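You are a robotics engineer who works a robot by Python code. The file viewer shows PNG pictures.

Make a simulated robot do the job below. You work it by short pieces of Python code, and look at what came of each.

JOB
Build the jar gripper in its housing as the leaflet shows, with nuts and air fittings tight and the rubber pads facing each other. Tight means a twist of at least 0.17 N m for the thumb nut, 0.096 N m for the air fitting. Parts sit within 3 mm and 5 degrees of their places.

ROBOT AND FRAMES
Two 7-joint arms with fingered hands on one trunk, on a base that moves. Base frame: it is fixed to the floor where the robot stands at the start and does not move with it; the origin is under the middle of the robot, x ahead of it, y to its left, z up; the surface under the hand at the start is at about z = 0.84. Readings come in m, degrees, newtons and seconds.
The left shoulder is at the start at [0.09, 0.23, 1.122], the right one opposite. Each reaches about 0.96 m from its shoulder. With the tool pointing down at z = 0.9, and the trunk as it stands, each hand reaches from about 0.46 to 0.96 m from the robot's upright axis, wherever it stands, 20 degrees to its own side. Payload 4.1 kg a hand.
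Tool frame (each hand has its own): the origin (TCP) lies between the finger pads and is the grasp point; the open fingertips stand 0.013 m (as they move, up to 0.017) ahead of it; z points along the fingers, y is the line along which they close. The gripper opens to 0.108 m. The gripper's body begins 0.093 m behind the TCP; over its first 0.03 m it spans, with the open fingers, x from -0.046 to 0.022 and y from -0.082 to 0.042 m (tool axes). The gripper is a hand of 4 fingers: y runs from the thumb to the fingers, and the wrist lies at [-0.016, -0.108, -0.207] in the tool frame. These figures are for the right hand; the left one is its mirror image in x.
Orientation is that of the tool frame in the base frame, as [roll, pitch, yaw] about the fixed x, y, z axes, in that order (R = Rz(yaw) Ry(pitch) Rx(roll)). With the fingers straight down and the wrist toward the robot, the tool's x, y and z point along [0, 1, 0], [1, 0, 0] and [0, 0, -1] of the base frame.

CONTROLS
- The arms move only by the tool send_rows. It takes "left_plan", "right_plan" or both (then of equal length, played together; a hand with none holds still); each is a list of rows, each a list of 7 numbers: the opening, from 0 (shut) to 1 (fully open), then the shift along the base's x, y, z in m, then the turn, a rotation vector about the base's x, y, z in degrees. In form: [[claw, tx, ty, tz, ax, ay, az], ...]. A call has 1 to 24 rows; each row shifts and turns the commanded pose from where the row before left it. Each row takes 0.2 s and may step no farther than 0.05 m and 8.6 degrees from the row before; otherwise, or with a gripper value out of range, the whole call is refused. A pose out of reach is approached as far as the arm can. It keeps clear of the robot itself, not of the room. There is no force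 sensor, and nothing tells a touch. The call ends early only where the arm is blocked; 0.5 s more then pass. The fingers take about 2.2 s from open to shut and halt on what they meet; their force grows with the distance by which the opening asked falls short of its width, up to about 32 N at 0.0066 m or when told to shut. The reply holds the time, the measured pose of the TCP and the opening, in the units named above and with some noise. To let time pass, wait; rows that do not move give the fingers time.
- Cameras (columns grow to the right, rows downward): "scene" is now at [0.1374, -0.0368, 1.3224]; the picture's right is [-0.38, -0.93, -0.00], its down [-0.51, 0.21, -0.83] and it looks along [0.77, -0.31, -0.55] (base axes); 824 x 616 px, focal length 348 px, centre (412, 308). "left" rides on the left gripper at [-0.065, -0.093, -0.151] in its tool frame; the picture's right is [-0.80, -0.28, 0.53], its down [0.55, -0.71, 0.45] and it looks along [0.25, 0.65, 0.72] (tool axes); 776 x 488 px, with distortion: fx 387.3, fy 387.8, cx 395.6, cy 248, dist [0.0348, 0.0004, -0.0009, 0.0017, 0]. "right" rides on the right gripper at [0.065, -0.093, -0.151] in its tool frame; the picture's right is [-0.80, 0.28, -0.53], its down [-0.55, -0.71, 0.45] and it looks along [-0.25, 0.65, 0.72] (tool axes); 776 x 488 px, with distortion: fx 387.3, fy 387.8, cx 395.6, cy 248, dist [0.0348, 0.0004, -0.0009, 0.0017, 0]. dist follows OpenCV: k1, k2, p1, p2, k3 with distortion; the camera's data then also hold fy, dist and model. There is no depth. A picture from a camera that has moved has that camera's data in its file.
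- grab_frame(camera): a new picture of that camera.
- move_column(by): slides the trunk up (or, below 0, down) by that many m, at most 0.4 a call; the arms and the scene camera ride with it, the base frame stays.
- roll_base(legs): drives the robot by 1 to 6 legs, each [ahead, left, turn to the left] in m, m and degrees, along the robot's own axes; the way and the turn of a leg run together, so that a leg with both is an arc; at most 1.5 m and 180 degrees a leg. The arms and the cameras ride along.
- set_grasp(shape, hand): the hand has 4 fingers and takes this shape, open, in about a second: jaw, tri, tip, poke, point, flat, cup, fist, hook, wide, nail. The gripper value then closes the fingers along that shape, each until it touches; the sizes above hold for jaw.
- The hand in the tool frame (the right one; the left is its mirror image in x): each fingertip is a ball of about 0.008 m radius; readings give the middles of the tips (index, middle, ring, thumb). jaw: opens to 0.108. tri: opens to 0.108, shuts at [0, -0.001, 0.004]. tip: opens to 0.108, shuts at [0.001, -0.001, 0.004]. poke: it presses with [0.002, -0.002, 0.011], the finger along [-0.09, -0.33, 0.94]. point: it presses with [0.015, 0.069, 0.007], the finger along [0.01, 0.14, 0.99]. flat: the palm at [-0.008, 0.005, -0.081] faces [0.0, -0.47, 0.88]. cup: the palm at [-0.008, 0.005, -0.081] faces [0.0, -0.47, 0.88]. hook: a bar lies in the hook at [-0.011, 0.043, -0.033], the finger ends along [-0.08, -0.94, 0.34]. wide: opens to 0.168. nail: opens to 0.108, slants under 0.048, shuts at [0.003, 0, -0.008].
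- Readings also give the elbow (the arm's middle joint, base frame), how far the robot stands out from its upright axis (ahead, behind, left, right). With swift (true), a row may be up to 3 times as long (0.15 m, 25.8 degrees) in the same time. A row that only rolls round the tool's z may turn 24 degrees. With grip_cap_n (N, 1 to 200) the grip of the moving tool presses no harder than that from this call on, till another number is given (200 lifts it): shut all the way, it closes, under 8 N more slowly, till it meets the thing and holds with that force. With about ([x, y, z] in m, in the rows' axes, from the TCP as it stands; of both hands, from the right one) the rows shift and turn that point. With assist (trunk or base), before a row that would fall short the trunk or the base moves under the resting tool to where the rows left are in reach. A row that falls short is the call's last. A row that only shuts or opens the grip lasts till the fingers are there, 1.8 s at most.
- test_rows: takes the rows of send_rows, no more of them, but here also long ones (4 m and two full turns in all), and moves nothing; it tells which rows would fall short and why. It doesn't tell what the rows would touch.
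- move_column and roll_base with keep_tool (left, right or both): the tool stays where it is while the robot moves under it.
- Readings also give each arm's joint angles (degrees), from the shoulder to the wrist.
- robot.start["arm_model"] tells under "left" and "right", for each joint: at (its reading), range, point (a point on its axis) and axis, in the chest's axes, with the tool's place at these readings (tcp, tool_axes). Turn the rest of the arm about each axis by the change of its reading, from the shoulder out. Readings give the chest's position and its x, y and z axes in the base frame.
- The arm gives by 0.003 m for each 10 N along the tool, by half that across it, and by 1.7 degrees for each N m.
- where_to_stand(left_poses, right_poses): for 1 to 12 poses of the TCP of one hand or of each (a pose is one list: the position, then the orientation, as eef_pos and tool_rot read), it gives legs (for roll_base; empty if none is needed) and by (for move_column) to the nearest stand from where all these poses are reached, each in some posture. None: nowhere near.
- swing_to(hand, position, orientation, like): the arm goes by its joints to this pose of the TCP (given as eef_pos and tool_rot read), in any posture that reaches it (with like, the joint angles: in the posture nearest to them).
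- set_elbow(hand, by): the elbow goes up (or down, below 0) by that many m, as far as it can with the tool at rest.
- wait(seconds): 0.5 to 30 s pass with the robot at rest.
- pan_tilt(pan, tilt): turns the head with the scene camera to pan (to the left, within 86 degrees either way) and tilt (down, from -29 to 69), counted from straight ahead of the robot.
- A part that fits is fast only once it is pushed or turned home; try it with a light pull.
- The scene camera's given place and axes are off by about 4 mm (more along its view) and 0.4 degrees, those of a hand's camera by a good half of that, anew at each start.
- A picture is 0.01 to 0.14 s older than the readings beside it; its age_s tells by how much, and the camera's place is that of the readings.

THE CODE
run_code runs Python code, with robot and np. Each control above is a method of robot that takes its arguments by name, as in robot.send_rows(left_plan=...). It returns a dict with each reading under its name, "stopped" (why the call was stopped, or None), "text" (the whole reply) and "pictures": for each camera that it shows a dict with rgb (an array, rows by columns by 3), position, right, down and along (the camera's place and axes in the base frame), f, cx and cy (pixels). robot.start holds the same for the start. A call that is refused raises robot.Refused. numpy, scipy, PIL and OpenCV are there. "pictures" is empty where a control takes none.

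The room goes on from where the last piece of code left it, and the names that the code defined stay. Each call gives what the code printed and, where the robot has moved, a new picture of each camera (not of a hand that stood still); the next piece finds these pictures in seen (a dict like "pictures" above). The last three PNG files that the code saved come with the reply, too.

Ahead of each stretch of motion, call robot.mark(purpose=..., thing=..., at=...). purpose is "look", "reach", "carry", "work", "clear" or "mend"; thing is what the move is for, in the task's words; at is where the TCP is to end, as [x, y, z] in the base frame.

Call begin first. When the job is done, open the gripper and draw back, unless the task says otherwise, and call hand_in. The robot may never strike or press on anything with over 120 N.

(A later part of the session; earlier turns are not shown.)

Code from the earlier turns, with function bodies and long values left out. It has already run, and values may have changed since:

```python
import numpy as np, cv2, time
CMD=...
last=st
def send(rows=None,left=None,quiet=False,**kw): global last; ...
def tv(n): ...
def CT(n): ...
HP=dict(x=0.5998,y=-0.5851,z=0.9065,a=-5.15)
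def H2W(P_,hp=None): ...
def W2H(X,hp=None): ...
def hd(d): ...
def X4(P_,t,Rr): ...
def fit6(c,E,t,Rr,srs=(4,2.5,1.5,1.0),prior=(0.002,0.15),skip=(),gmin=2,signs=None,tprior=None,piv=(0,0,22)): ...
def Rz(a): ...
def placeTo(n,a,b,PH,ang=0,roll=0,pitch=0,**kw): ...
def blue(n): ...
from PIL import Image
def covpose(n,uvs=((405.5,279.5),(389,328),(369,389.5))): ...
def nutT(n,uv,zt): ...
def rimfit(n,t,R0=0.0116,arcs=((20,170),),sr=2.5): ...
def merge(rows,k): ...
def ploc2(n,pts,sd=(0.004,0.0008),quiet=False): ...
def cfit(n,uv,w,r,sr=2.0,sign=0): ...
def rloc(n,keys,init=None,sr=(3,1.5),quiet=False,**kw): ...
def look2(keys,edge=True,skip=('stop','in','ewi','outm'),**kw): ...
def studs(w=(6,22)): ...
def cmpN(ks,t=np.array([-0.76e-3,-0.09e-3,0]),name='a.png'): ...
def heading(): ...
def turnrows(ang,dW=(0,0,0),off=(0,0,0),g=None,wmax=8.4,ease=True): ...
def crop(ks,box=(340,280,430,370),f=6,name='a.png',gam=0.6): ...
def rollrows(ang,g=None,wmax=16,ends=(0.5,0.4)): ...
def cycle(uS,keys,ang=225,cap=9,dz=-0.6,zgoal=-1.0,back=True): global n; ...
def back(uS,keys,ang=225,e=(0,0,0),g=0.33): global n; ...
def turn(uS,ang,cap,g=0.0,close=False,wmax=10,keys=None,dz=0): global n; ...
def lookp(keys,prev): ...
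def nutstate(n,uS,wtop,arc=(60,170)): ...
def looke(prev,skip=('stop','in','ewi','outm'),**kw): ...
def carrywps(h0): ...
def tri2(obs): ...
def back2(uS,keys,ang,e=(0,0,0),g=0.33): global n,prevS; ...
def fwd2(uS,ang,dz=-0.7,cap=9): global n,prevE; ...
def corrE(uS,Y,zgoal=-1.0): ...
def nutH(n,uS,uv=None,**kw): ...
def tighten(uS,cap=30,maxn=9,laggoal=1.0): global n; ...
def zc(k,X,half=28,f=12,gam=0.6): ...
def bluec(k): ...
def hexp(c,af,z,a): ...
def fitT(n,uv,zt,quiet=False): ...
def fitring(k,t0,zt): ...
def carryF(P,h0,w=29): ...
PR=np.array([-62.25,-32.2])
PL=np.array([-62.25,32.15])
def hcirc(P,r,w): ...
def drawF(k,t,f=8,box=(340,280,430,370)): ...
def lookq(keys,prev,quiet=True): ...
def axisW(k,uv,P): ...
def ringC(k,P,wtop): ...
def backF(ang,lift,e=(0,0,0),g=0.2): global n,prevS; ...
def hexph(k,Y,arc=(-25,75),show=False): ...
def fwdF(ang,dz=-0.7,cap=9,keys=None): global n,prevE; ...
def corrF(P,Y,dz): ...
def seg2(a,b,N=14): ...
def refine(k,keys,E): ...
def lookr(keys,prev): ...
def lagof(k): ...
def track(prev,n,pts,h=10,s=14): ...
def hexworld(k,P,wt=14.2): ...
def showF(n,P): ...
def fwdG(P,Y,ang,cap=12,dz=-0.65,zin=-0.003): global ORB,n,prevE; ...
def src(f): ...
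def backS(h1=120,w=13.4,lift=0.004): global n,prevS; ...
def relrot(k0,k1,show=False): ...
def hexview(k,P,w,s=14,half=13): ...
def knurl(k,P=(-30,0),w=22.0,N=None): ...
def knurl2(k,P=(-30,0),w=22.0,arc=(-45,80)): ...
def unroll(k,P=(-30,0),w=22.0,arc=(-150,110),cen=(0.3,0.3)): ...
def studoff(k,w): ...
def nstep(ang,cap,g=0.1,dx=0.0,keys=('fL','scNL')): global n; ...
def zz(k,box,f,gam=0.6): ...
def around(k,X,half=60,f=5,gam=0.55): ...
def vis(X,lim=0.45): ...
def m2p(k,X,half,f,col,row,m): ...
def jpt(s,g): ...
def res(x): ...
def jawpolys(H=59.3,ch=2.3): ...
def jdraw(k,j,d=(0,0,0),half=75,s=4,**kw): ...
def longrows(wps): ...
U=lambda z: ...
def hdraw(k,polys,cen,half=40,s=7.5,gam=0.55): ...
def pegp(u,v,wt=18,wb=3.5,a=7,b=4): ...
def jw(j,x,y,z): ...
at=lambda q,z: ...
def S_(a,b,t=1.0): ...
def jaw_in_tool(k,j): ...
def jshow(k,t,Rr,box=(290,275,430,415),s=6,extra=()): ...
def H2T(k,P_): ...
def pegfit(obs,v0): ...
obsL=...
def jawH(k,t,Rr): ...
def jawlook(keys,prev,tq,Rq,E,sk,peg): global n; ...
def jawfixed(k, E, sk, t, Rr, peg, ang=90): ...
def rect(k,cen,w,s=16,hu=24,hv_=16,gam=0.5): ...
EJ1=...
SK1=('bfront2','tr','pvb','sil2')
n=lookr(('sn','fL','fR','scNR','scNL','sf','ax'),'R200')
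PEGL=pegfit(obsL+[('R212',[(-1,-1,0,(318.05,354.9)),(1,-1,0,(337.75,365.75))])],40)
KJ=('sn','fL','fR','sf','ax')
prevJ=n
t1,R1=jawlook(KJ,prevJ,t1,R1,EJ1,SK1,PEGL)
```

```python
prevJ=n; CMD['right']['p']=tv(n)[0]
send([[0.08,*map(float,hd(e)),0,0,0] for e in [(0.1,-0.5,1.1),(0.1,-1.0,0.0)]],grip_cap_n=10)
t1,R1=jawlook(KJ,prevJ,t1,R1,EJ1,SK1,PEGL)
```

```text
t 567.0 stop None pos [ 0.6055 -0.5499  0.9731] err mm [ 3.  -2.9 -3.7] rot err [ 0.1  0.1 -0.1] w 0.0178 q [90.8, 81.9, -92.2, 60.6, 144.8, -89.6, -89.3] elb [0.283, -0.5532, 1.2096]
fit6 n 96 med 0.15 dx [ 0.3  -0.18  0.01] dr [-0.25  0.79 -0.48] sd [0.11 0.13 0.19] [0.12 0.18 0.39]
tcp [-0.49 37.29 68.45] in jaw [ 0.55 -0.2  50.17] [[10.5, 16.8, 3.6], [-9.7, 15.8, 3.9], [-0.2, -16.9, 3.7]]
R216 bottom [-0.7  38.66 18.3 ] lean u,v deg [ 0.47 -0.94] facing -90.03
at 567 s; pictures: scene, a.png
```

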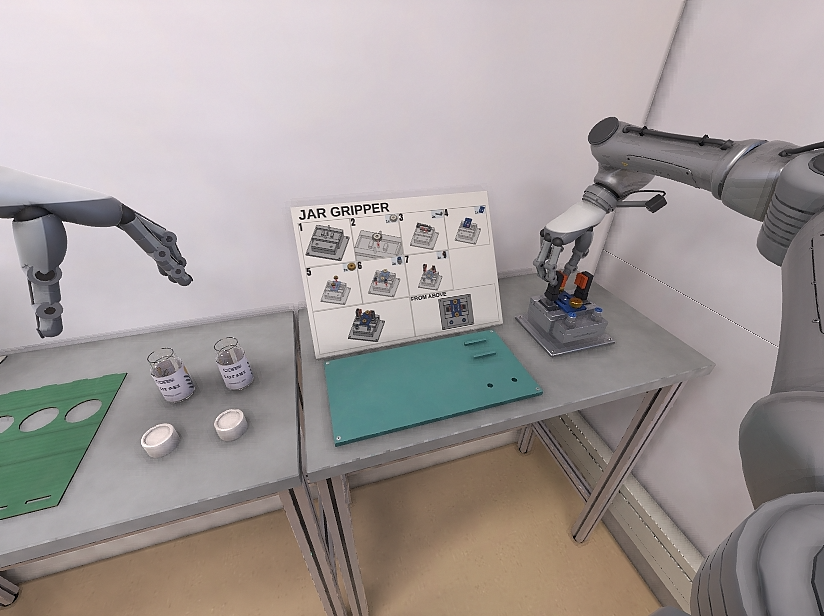

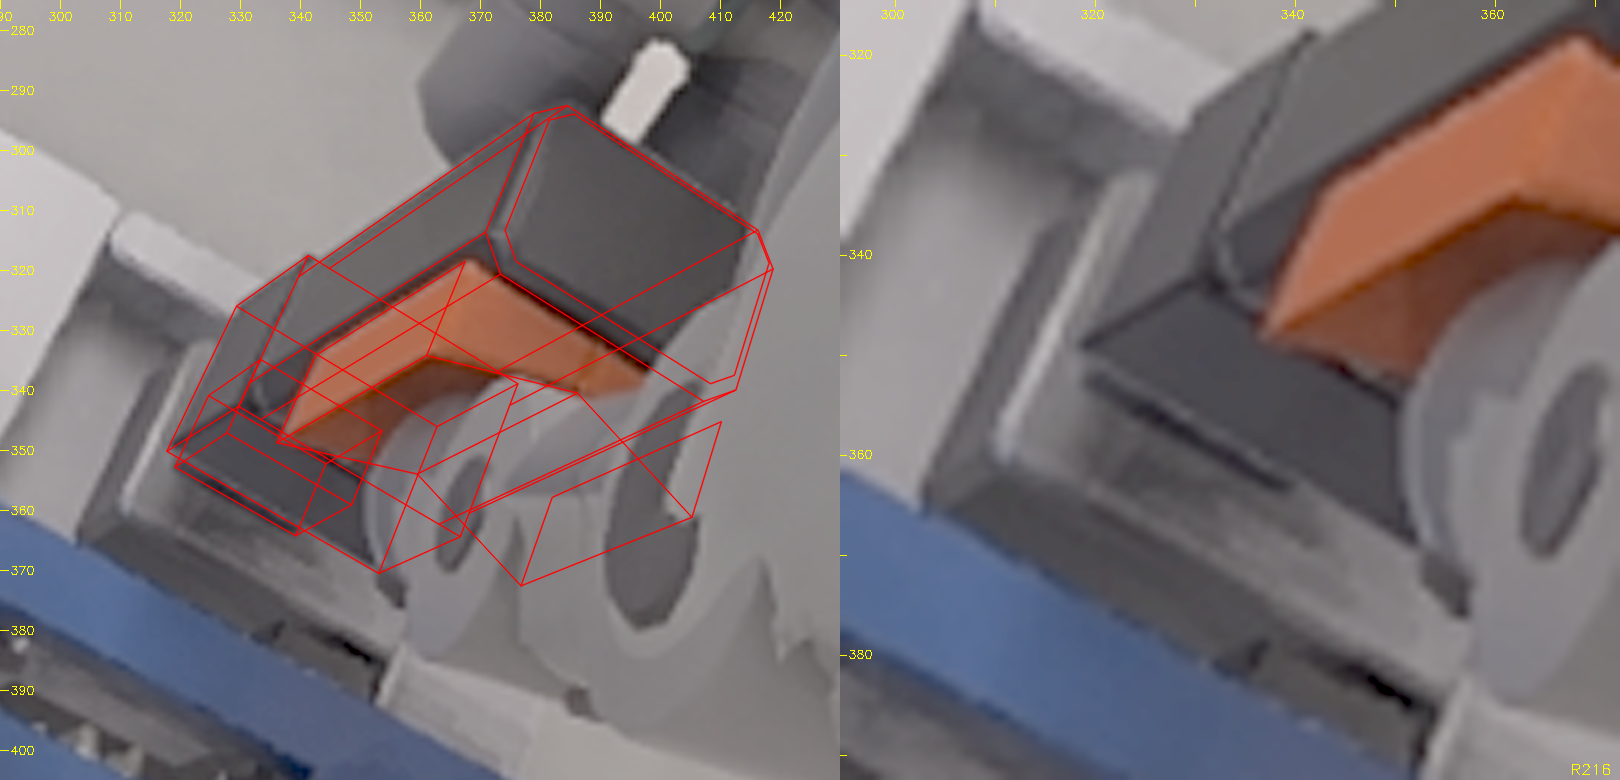

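```python
prevJ=n; CMD['right']['p']=tv(n)[0]
send([[0.08,*map(float,hd(e)),0,0,0] for e in [(0,0.45,-1.0),(0,0.15,-1.8),(0,0,-1.7)]],grip_cap_n=10)
t1,R1=jawlook(KJ,prevJ,t1,R1,EJ1,SK1,PEGL)
```

```text
t 568.1 stop None pos [ 0.605  -0.5487  0.9707] err mm [ 2.3 -1.4  0.2] rot err [ 0.1  0.1 -0.1] w 0.0178 q [90.4, 81.9, -92.1, 61.0, 144.8, -89.1, -89.3] elb [0.2839, -0.5497, 1.2113]
fit6 n 94 med 0.12 dx [-0.22  0.07  0.01] dr [-0.41  0.04  0.48] sd [0.12 0.13 0.19] [0.11 0.18 0.38]
tcp [-0.26 38.5  64.75] in jaw [ 0.58 -0.42 50.18] [[10.5, 16.8, 3.6], [-9.7, 15.8, 3.9], [-0.2, -16.9, 3.7]]
R217 bottom [-0.24 40.23 14.59] lean u,v deg [ 0.45 -1.31] facing -90.53
at 568 s; pictures: scene, right, a.png
```

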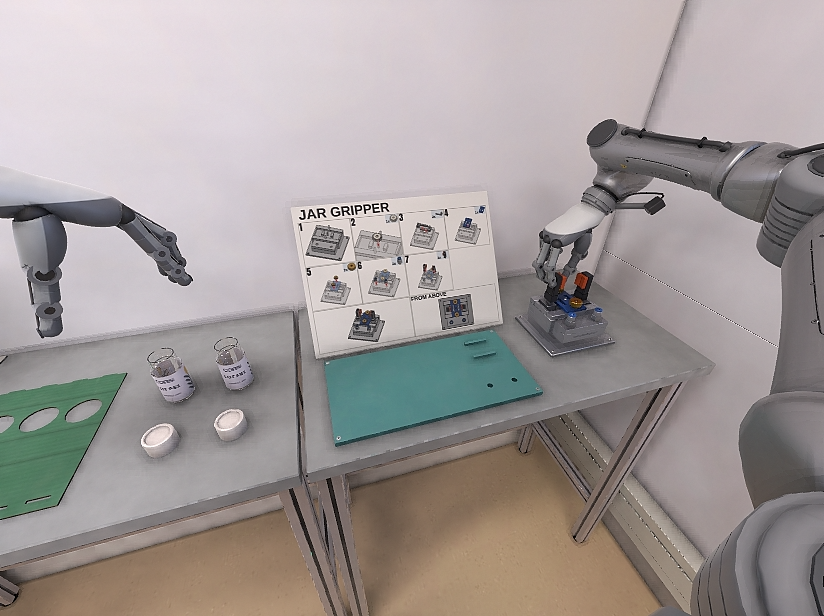

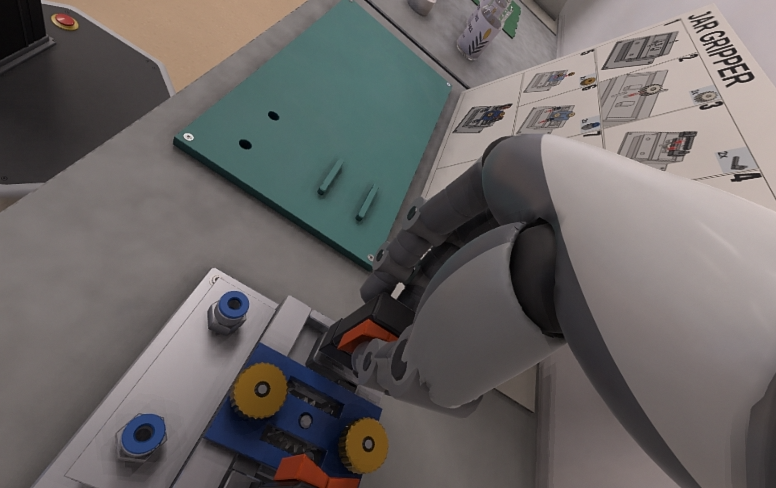

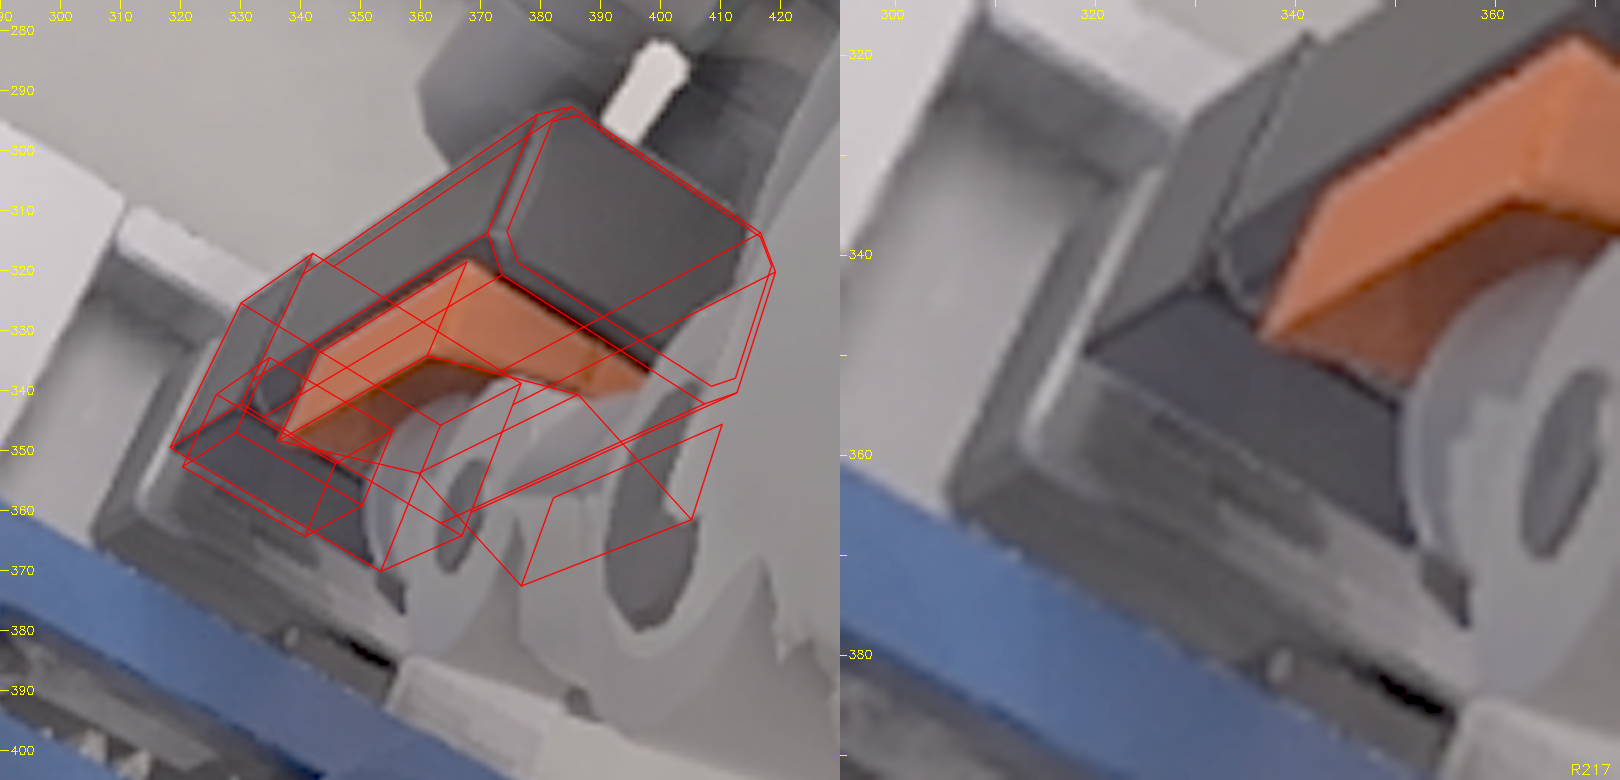

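```python
robot.mark(purpose='work',thing='jaw',at=[float(x) for x in H2W((-0.6,39,54))])
prevJ=n; CMD['right']['p']=tv(n)[0]
send([[0.04,*map(float,hd(e)),0,0,0] for e in [(-0.1,0.2,-2.2),(0,0.1,-3.0),(0,0,-3.0),(0,0,-2.5)]],grip_cap_n=20)
t1,R1=jawlook(KJ,prevJ,t1,R1,EJ1,SK1,PEGL)
print('cmd',W2H(CMD['right']['p']))
PG1=(-0.6,39.9)
Image.fromarray(np.hstack([rect(k,PG1,4.3,hu=28) for k in ['R213',n]])).save('b.png')
```

```text
t 569.4 stop None pos [ 0.605  -0.5471  0.9597] err mm [ 2.1 -0.7 -0.8] rot err [ 0.1 -0.  -0.1] w 0.0161 q [89.3, 81.7, -92.7, 61.7, 145.1, -87.4, -90.2] elb [0.2841, -0.5501, 1.2127]
fit6 n 93 med 0.17 dx [ 0.18 -0.05  0.  ] dr [ 0.84 -0.55 -0.66] sd [0.11 0.13 0.19] [0.12 0.19 0.39]
tcp [-0.58 39.63 54.98] in jaw [ 0.6  -0.2  50.18] [[10.2, 14.6, 4.5], [-9.2, 15.2, 3.4], [0.5, -16.3, 3.1]]
R218 bottom [-0.24 40.55  4.81] lean u,v deg [-0.16 -0.36] facing -89.81
cmd [-0.3636 38.8032 54.046 ]
at 569 s; pictures: scene, right, a.png, b.png
```

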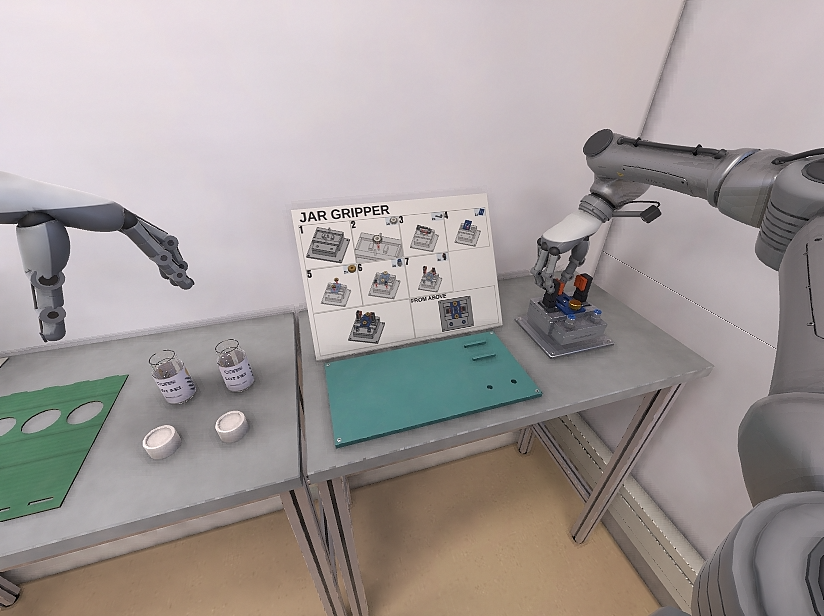

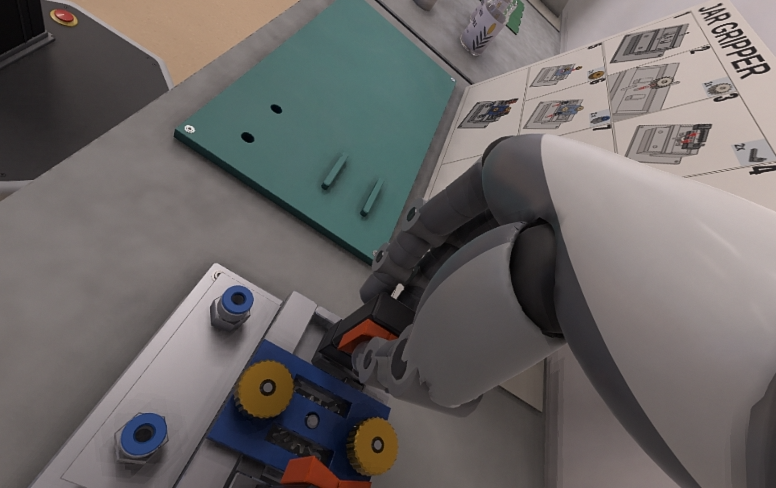

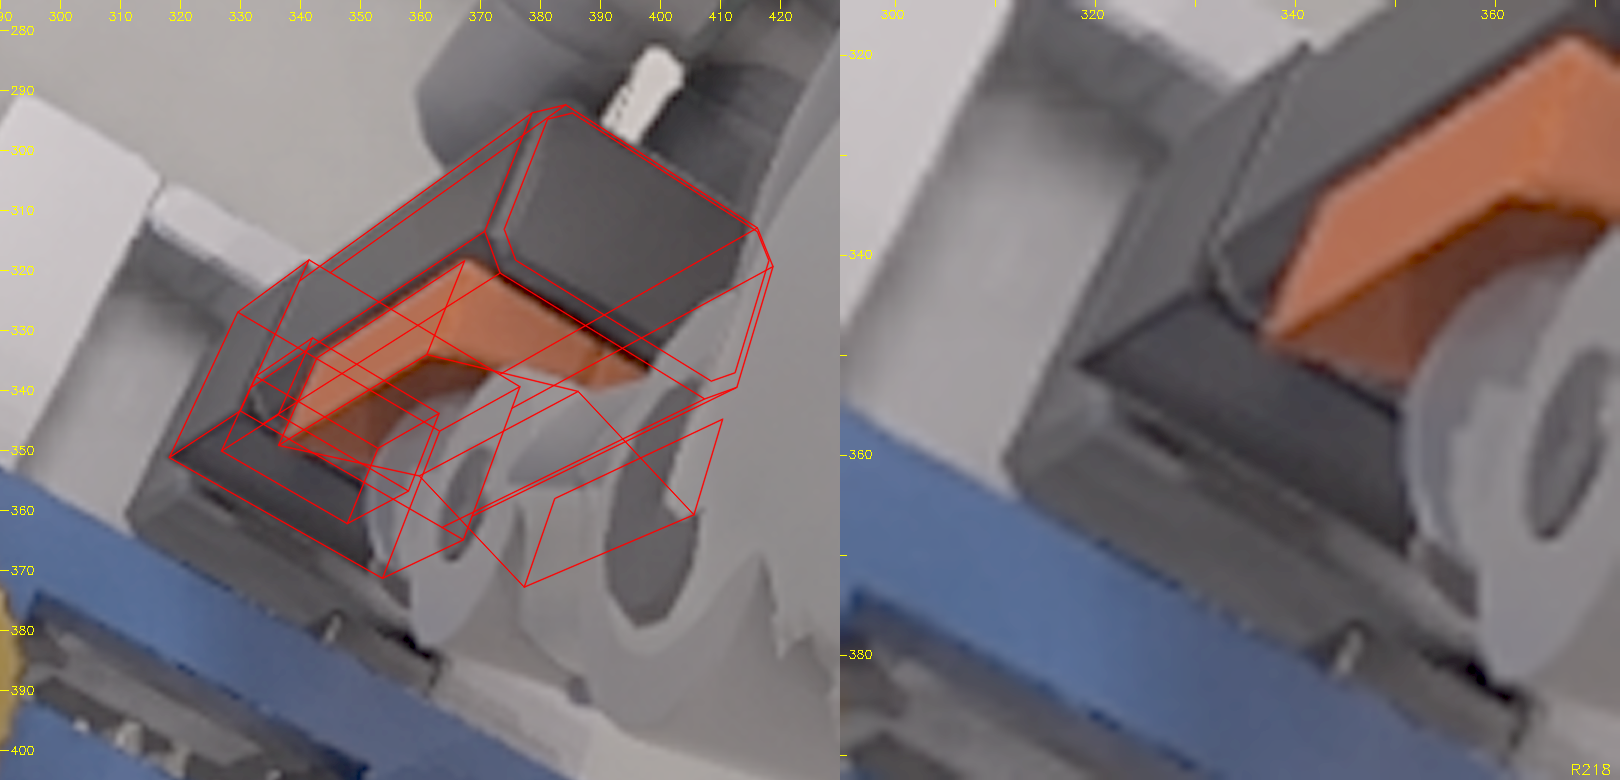

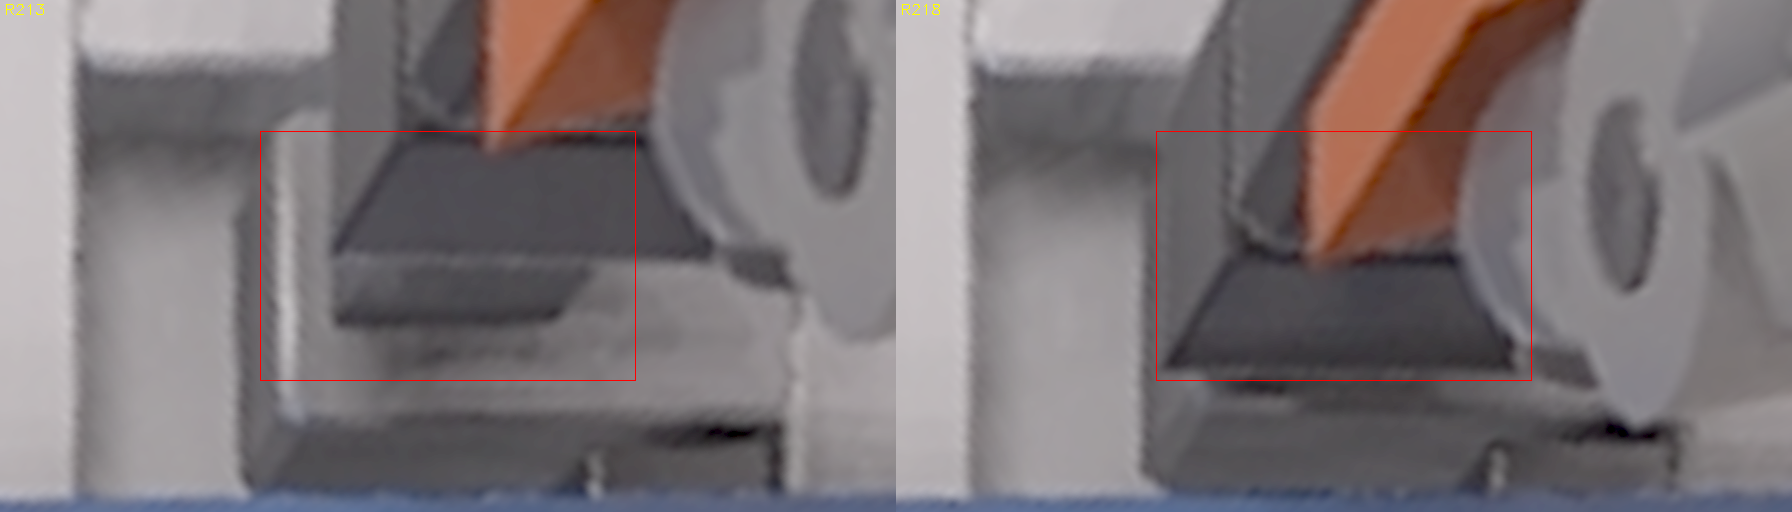

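```python
prevJ=n
send([[0.02,*map(float,hd(e)),0,0,0] for e in [(0,-0.1,-1.7),(0,-0.1,-1.7),(0,0,-1.5),(0,0,-1.3)]],grip_cap_n=24)
t1,R1=jawlook(KJ,prevJ,t1,R1,EJ1,SK1,PEGL)
print('cmd',W2H(CMD['right']['p']))
a,b=jawfixed(n,EJ1,SK1,t1,R1,(-0.5,40.3),ang=-90); print((-b.T@a*1e3).round(2)); nPress=n
Image.fromarray(np.hstack([rect(k,PG1,4.3,hu=28) for k in [prevJ,n]])).save('b.png')
```

```text
t 570.7 stop None pos [ 0.6054 -0.5467  0.9596] err mm [ 2.5 -0.1  5.3] rot err [ 0.1 -0.2 -0.1] w 0.0165 q [88.8, 81.5, -92.4, 61.2, 145.2, -87.4, -90.5] elb [0.286, -0.5503, 1.2081]
fit6 n 88 med 0.12 dx [-0.16  0.42  0.  ] dr [0.43 0.32 0.21] sd [0.12 0.13 0.19] [0.12 0.2  0.4 ]
tcp [-0.44 39.81 54.31] in jaw [ 1.06 -0.38 50.18] [[9.2, 15.0, 4.0], [-9.2, 15.2, 3.4], [0.2, -15.9, 2.7]]
R219 bottom [-0.08 40.94  4.14] lean u,v deg [ 0.03 -0.08] facing -90.16
cmd [-0.3636 38.6032 47.846 ]
fit6 n 83 med 0.13 dx [-0.04  0.   -1.33] dr [-0.28  0.02  0.3 ] sd [0.07 0.09 0.26] [0.14 0.18 0.35]
R219 bottom [-0.46 40.33  5.47] lean u,v deg [ 0.02 -0.28] facing -90.3
[ 0.28  0.01 48.85]
at 571 s; pictures: scene, a.png, b.png
```

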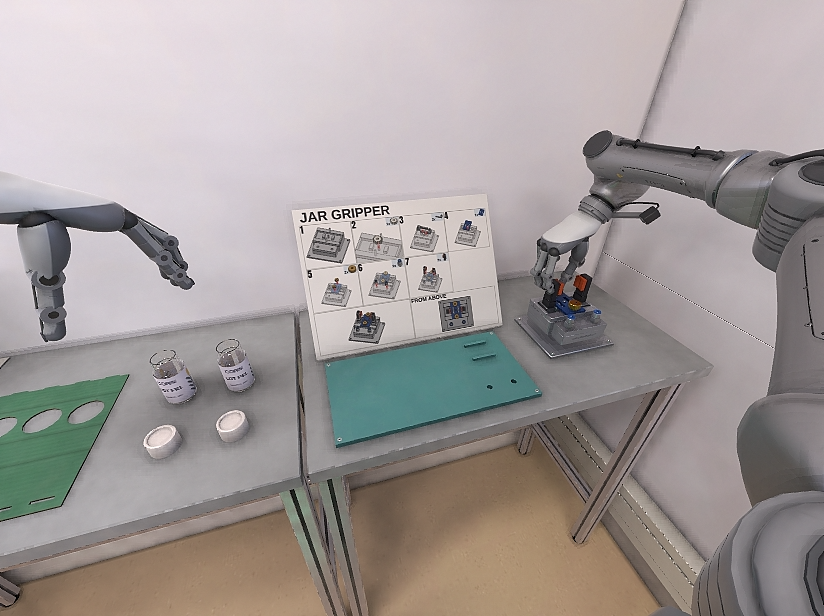

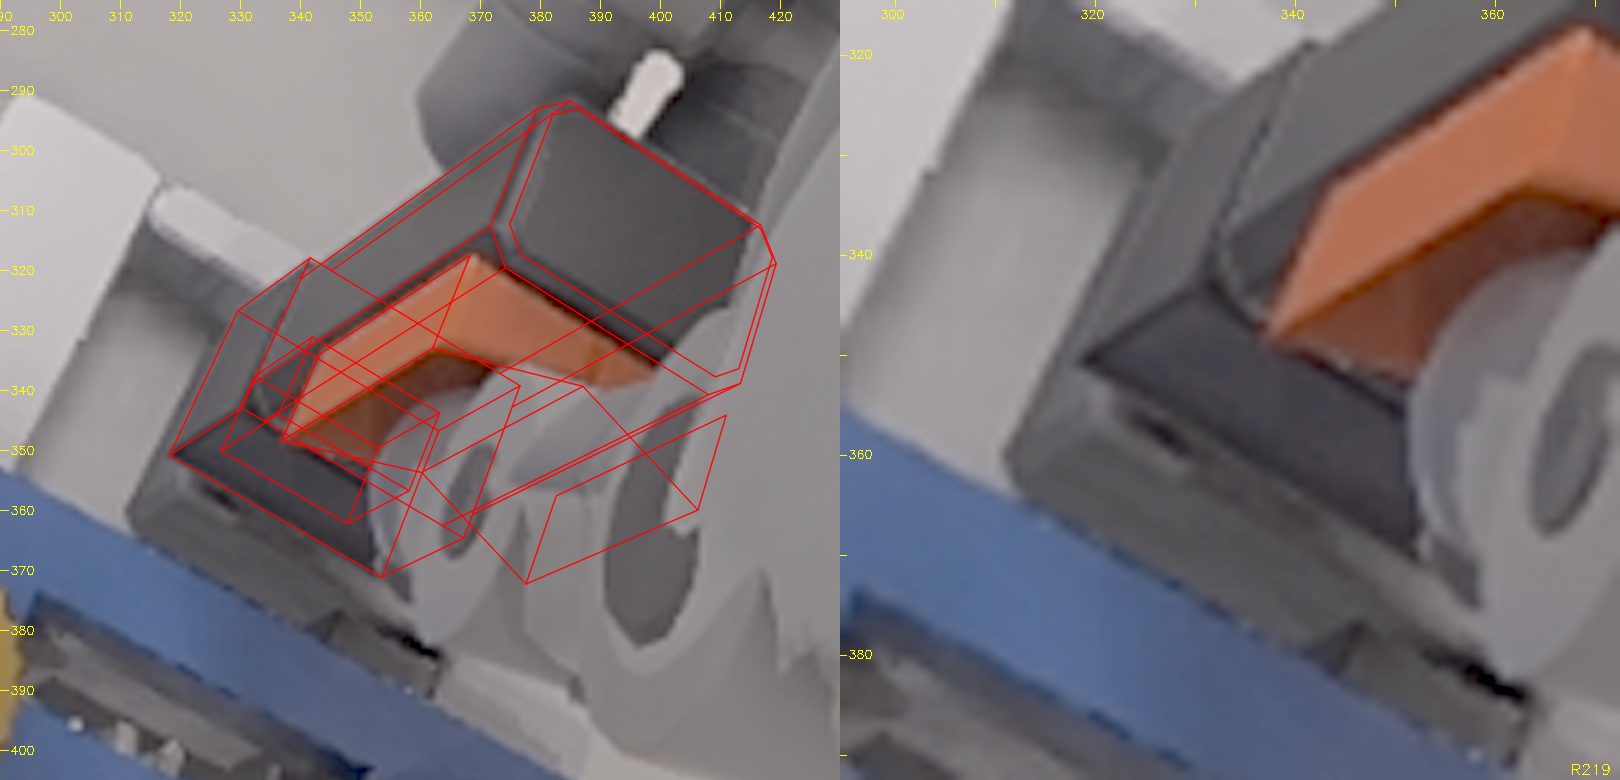

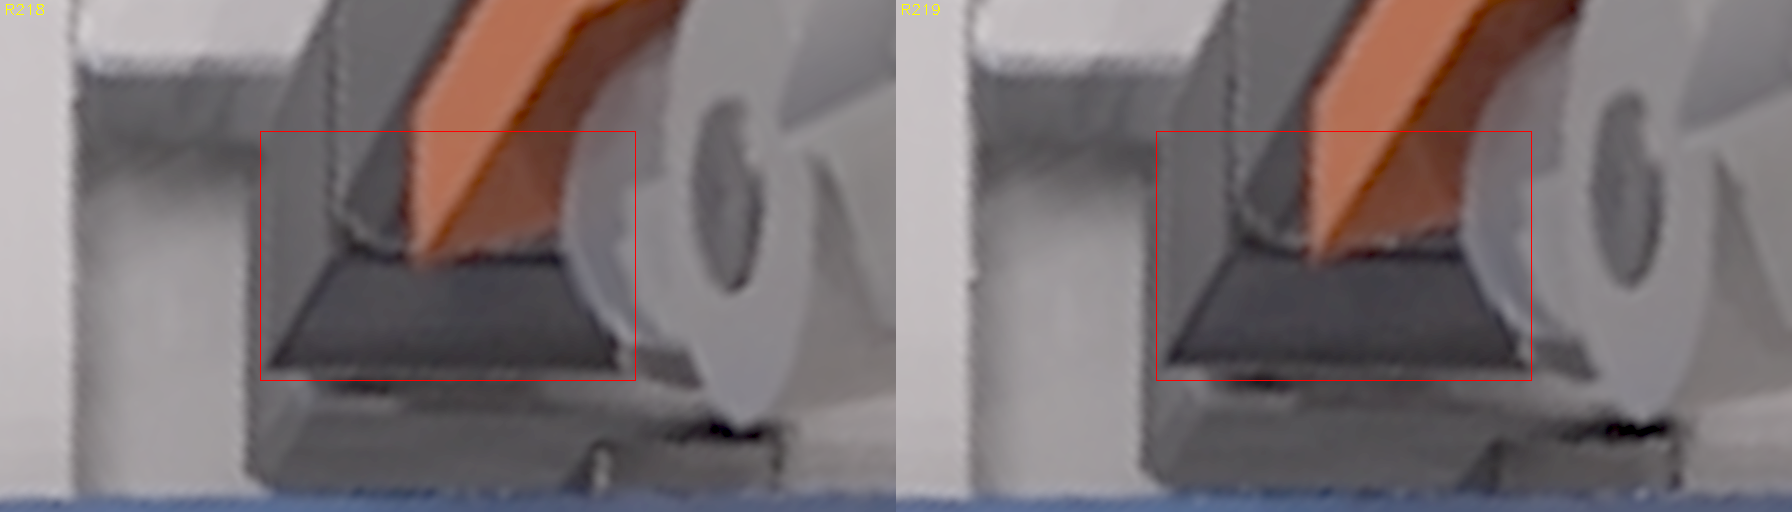

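```python
prevJ=n
send([[0.08,*map(float,hd(e)),0,0,0] for e in [(0,0,3.0),(-0.2,0.1,3.0),(-0.2,0,2.3),(0,0,1.7),(0,0,1.3)]],grip_cap_n=5)
n=lookq(KJ,prevJ); print('tcp',W2H(tv(n)[0]),'cmd',W2H(CMD['right']['p']),last['right_fingertips'])
p,Rv=tv(n); p0,Rv0=tv(prevJ); a0=Rv.T@(p0+Rv0@a-p); b0=Rv.T@Rv0@b
a2,b2=jawfixed(n,EJ1,SK1,a0,b0,(-0.5,40.3),ang=-90); print((-b2.T@a2*1e3).round(2))
Image.fromarray(np.hstack([rect(k,PG1,4.3,hu=28) for k in [prevJ,n]])).save('b.png')
Image.fromarray(jshow(n,a2,b2,box=(290,275,430,405))).save('a.png')
```

```text
t 572.2 stop None pos [ 0.6029 -0.5488  0.9622] err mm [ 0.4 -2.3 -3.4] rot err [ 0.  -0.  -0.1] w 0.0176 q [89.1, 81.9, -92.0, 61.6, 144.9, -87.9, -90.0] elb [0.2829, -0.5483, 1.2118]
tcp [-0.1197 38.3829 56.7772] cmd [-0.7636 38.7032 59.146 ] [[0.0105, 0.0169, 0.0041], [-0.0087, 0.0157, 0.0055], [-0.0268, -0.0044, -0.0707], [0.0008, -0.0178, 0.0034]]
fit6 n 54 med 0.2 dx [ 0.03 -0.01  0.28] dr [-0.66 -0.63 -0.4 ] sd [0.08 0.09 0.28] [0.16 0.19 0.4 ]
R220 bottom [-0.48 40.35  5.19] lean u,v deg [-0.62 -0.66] facing -89.6
[ 1.37  0.91 51.6 ]
at 572 s; pictures: scene, b.png, a.png
```

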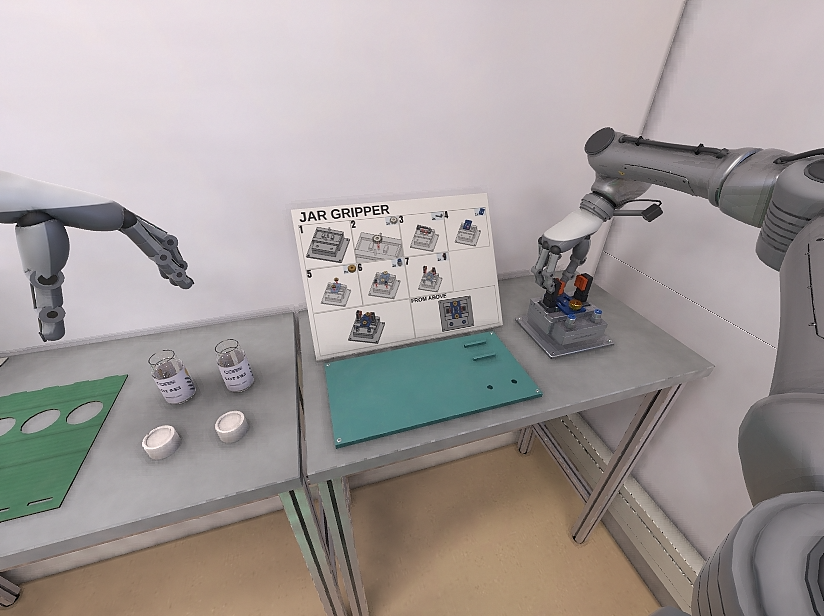

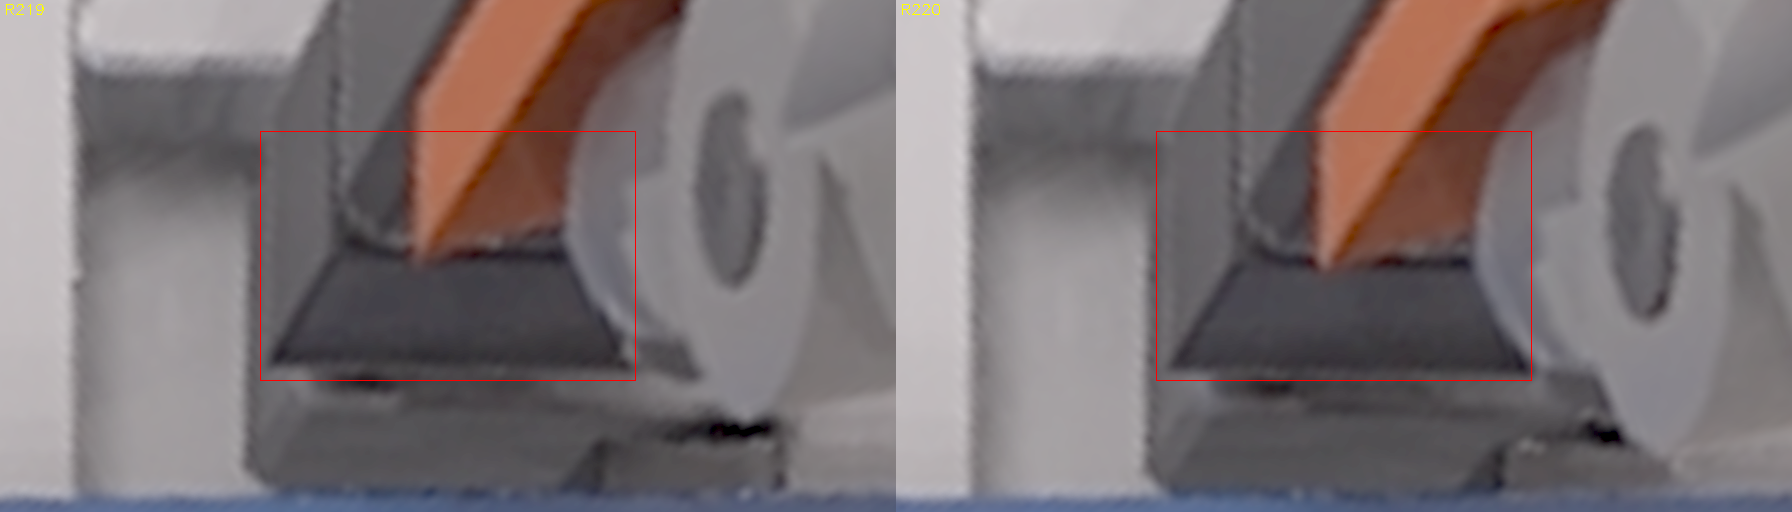

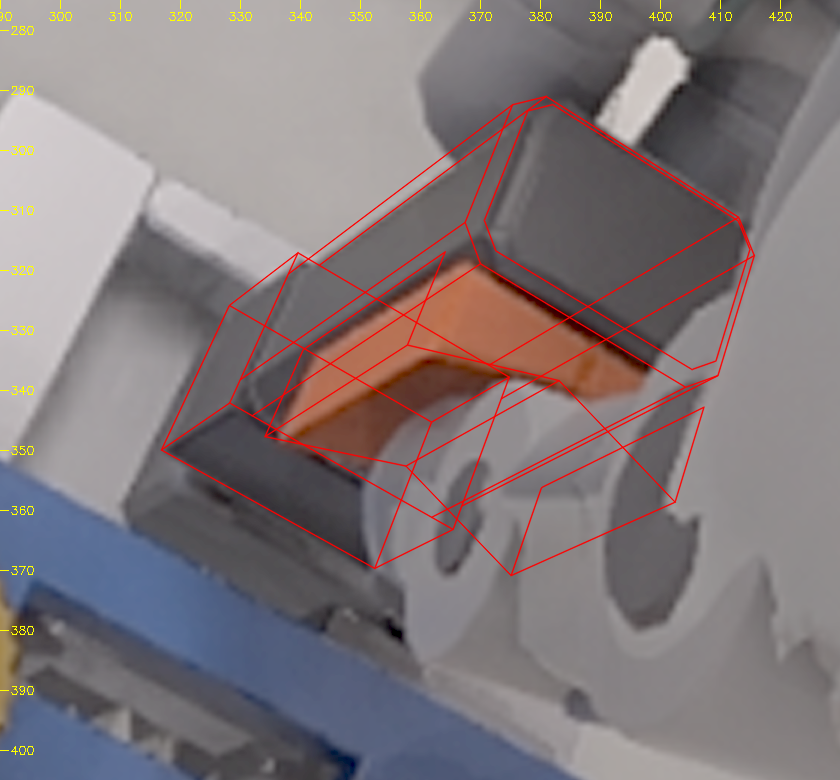

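```python
robot.mark(purpose='clear',thing='jaw',at=[float(x) for x in H2W((-70,20,150))])
prevJ=n
send([[0.34,0,0,0,0,0,0]],grip_cap_n=10)
n=lookq(KJ,prevJ); print('tcp',W2H(tv(n)[0]),last['right_fingertips']); nEnd=n
Image.fromarray(np.hstack([rect(k,PG1,4.3,hu=28) for k in [nPress,n]])).save('b.png')
a_=np.hstack([hexview(k,P,0.0,s=11) for k,P in [('R195',PR),(n,PR),('R195',PL),(n,PL)]]); 
b_=np.hstack([hexview(k,P,22.0,s=11,half=13) for k,P in [('R200',(-30,0)),(n,(-30,0)),('R186',(30,0)),(n,(30,0))]])
Image.fromarray(np.vstack([a_,b_])).save('c.png')
Image.fromarray(np.vstack([unroll(k,P=(-30,0),arc=(-180,120),cen=(0,0)) for k in ['R196','R200','R208','R212',n]]+[unroll(k,P=(30,0),arc=(-180,120),cen=(0,0)) for k in ['R186','R212',n]])).save('a.png')
```

```text
t 573.5 stop None pos [ 0.6045 -0.5488  0.9637] err mm [ 2.  -2.3 -1.9] rot err [ 0.  -0.  -0.1] w 0.0368 q [89.3, 81.9, -92.0, 61.6, 144.8, -88.0, -89.9] elb [0.2829, -0.5483, 1.2118]
tcp [-0.8807 38.2832 58.5265] [[0.0103, 0.0253, 0.0036], [-0.0095, 0.0268, 0.0037], [-0.0266, -0.0066, -0.0621], [-0.0021, -0.0274, 0.0032]]
at 574 s; pictures: scene, right, b.png, c.png, a.png
```

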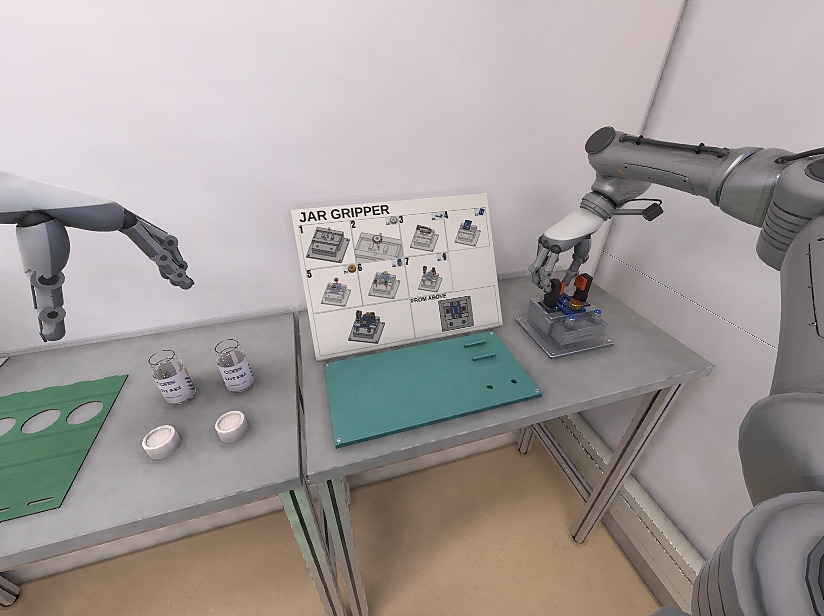

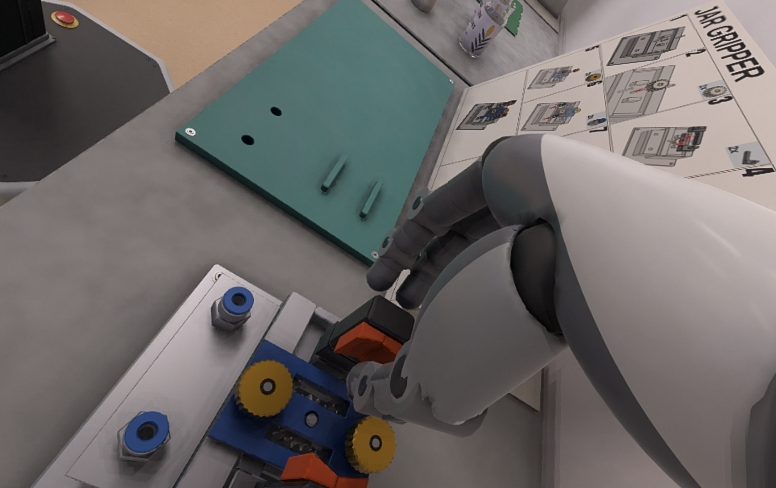

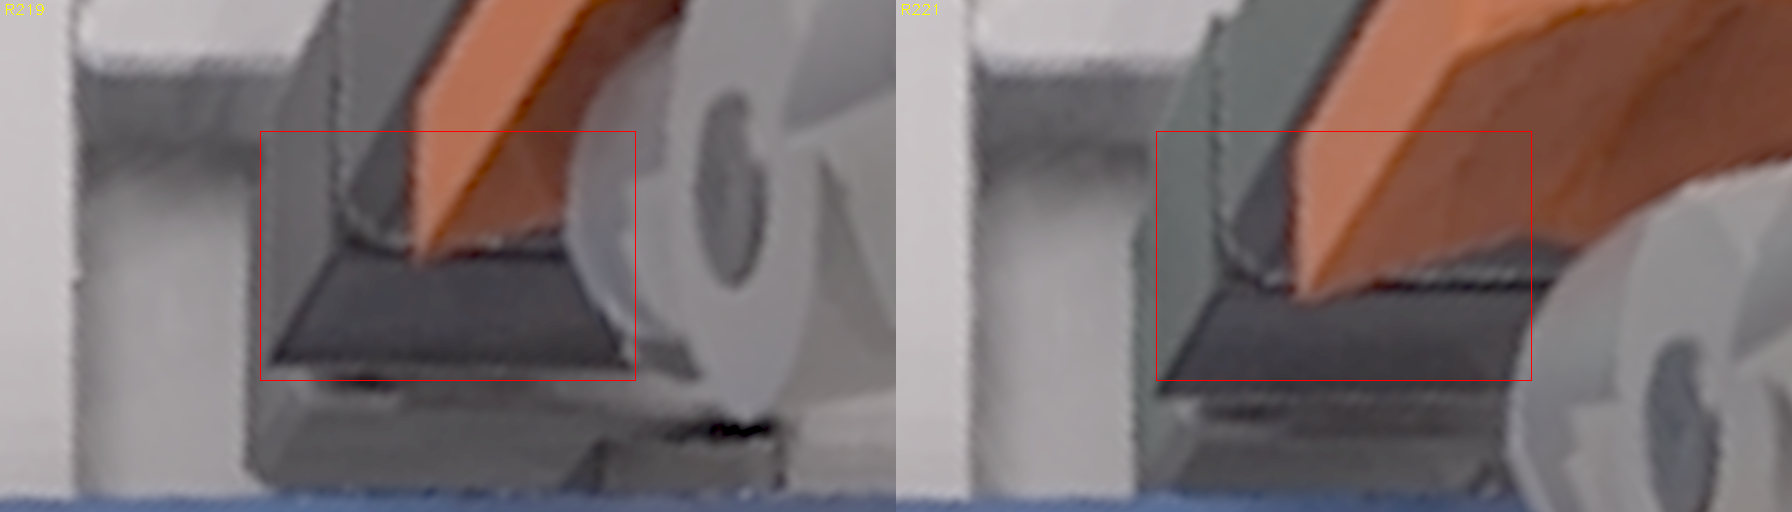

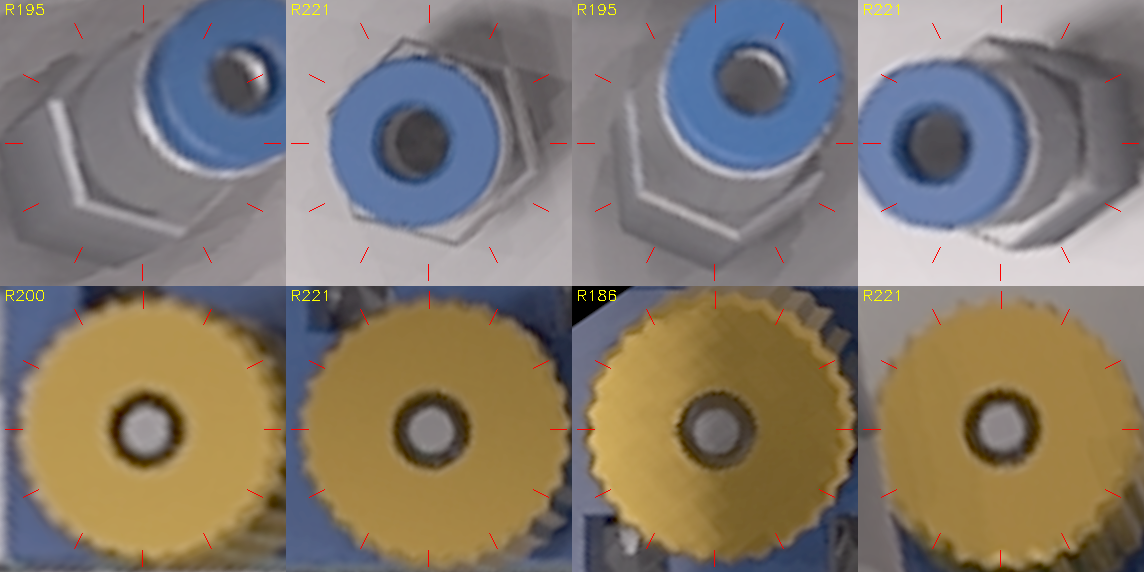

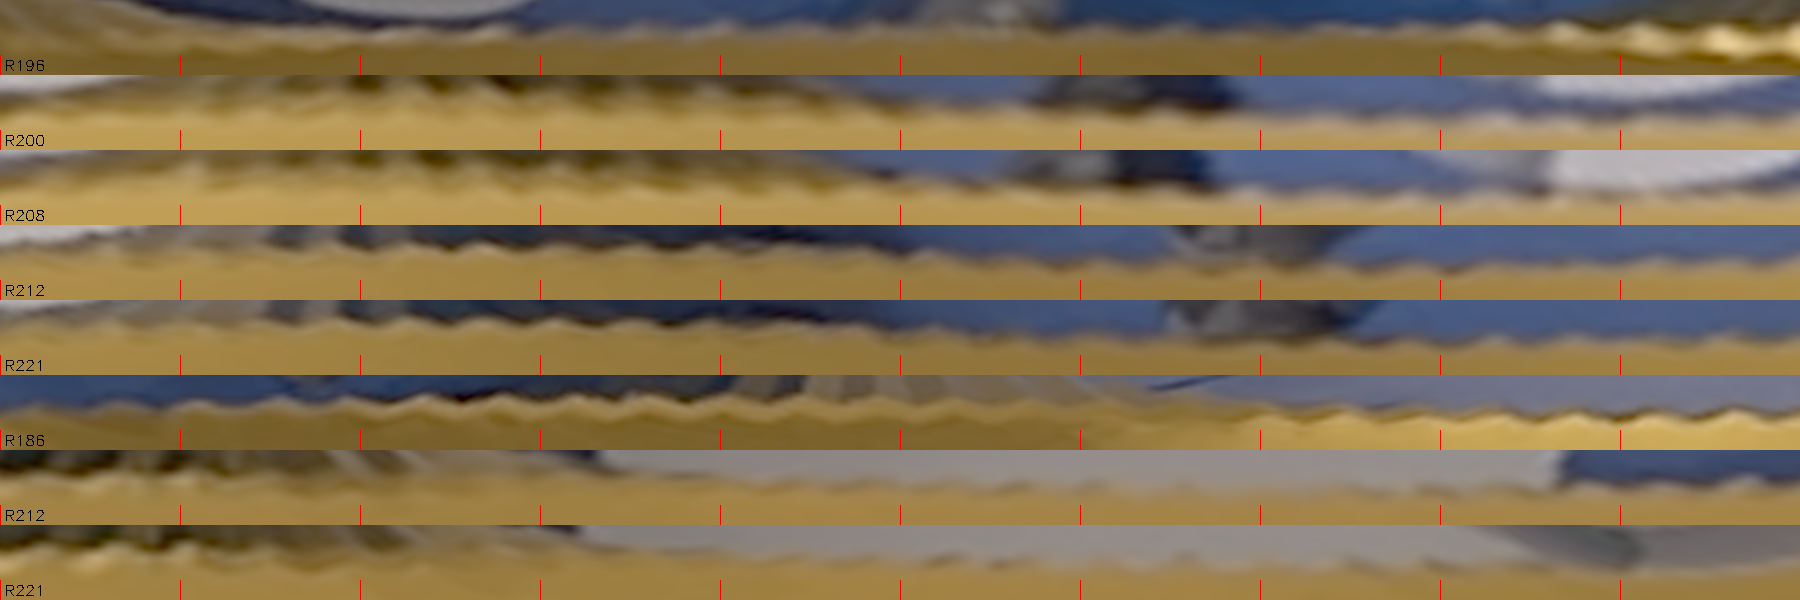

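```python
Image.fromarray(zz('R198',(275,105,455,255),8,0.6)).save('a.png')
def jawW(k,peg,ang,E,sk,w=4.3):
    p,Rv=tv(k); best=None
    t0=(H2W((peg[0],peg[1],w))-p)@Rv; R0=Rv.T@Rz(HP['a']+ang)
    a,b=fit6(CT(k),E,t0,R0,srs=(2.5,1.5,1.0),prior=((0.001,0.001,0.0002),(0.015,0.015,0.015)),piv=(0,0,5),skip=sk); jawH(k,a,b); return a,b
a,b=jawW(n,(-1,39),-90,EJ1,('bfront2',))
p,Rv=tv(n)
ex=[X4(P_,(H2W((-0.2,-39.8,4.3))-p)@Rv,Rv.T@Rz(HP['a']+90)) for P_ in jawpolys()[6:]]
Image.fromarray(jshow(n,a,b,box=(230,285,430,488),s=5,extra=ex)).save('b.png')
```

```text
fit6 n 107 med 0.19 dx [-0.13  0.11 -0.18] dr [-0.08  0.12 -0.89] sd [0.11 0.12 0.19] [0.13 0.16 0.28]
R221 bottom [-0.88 39.12  4.48] lean u,v deg [ 0.13 -0.08] facing -89.11
at 574 s; pictures: a.png, b.png
```

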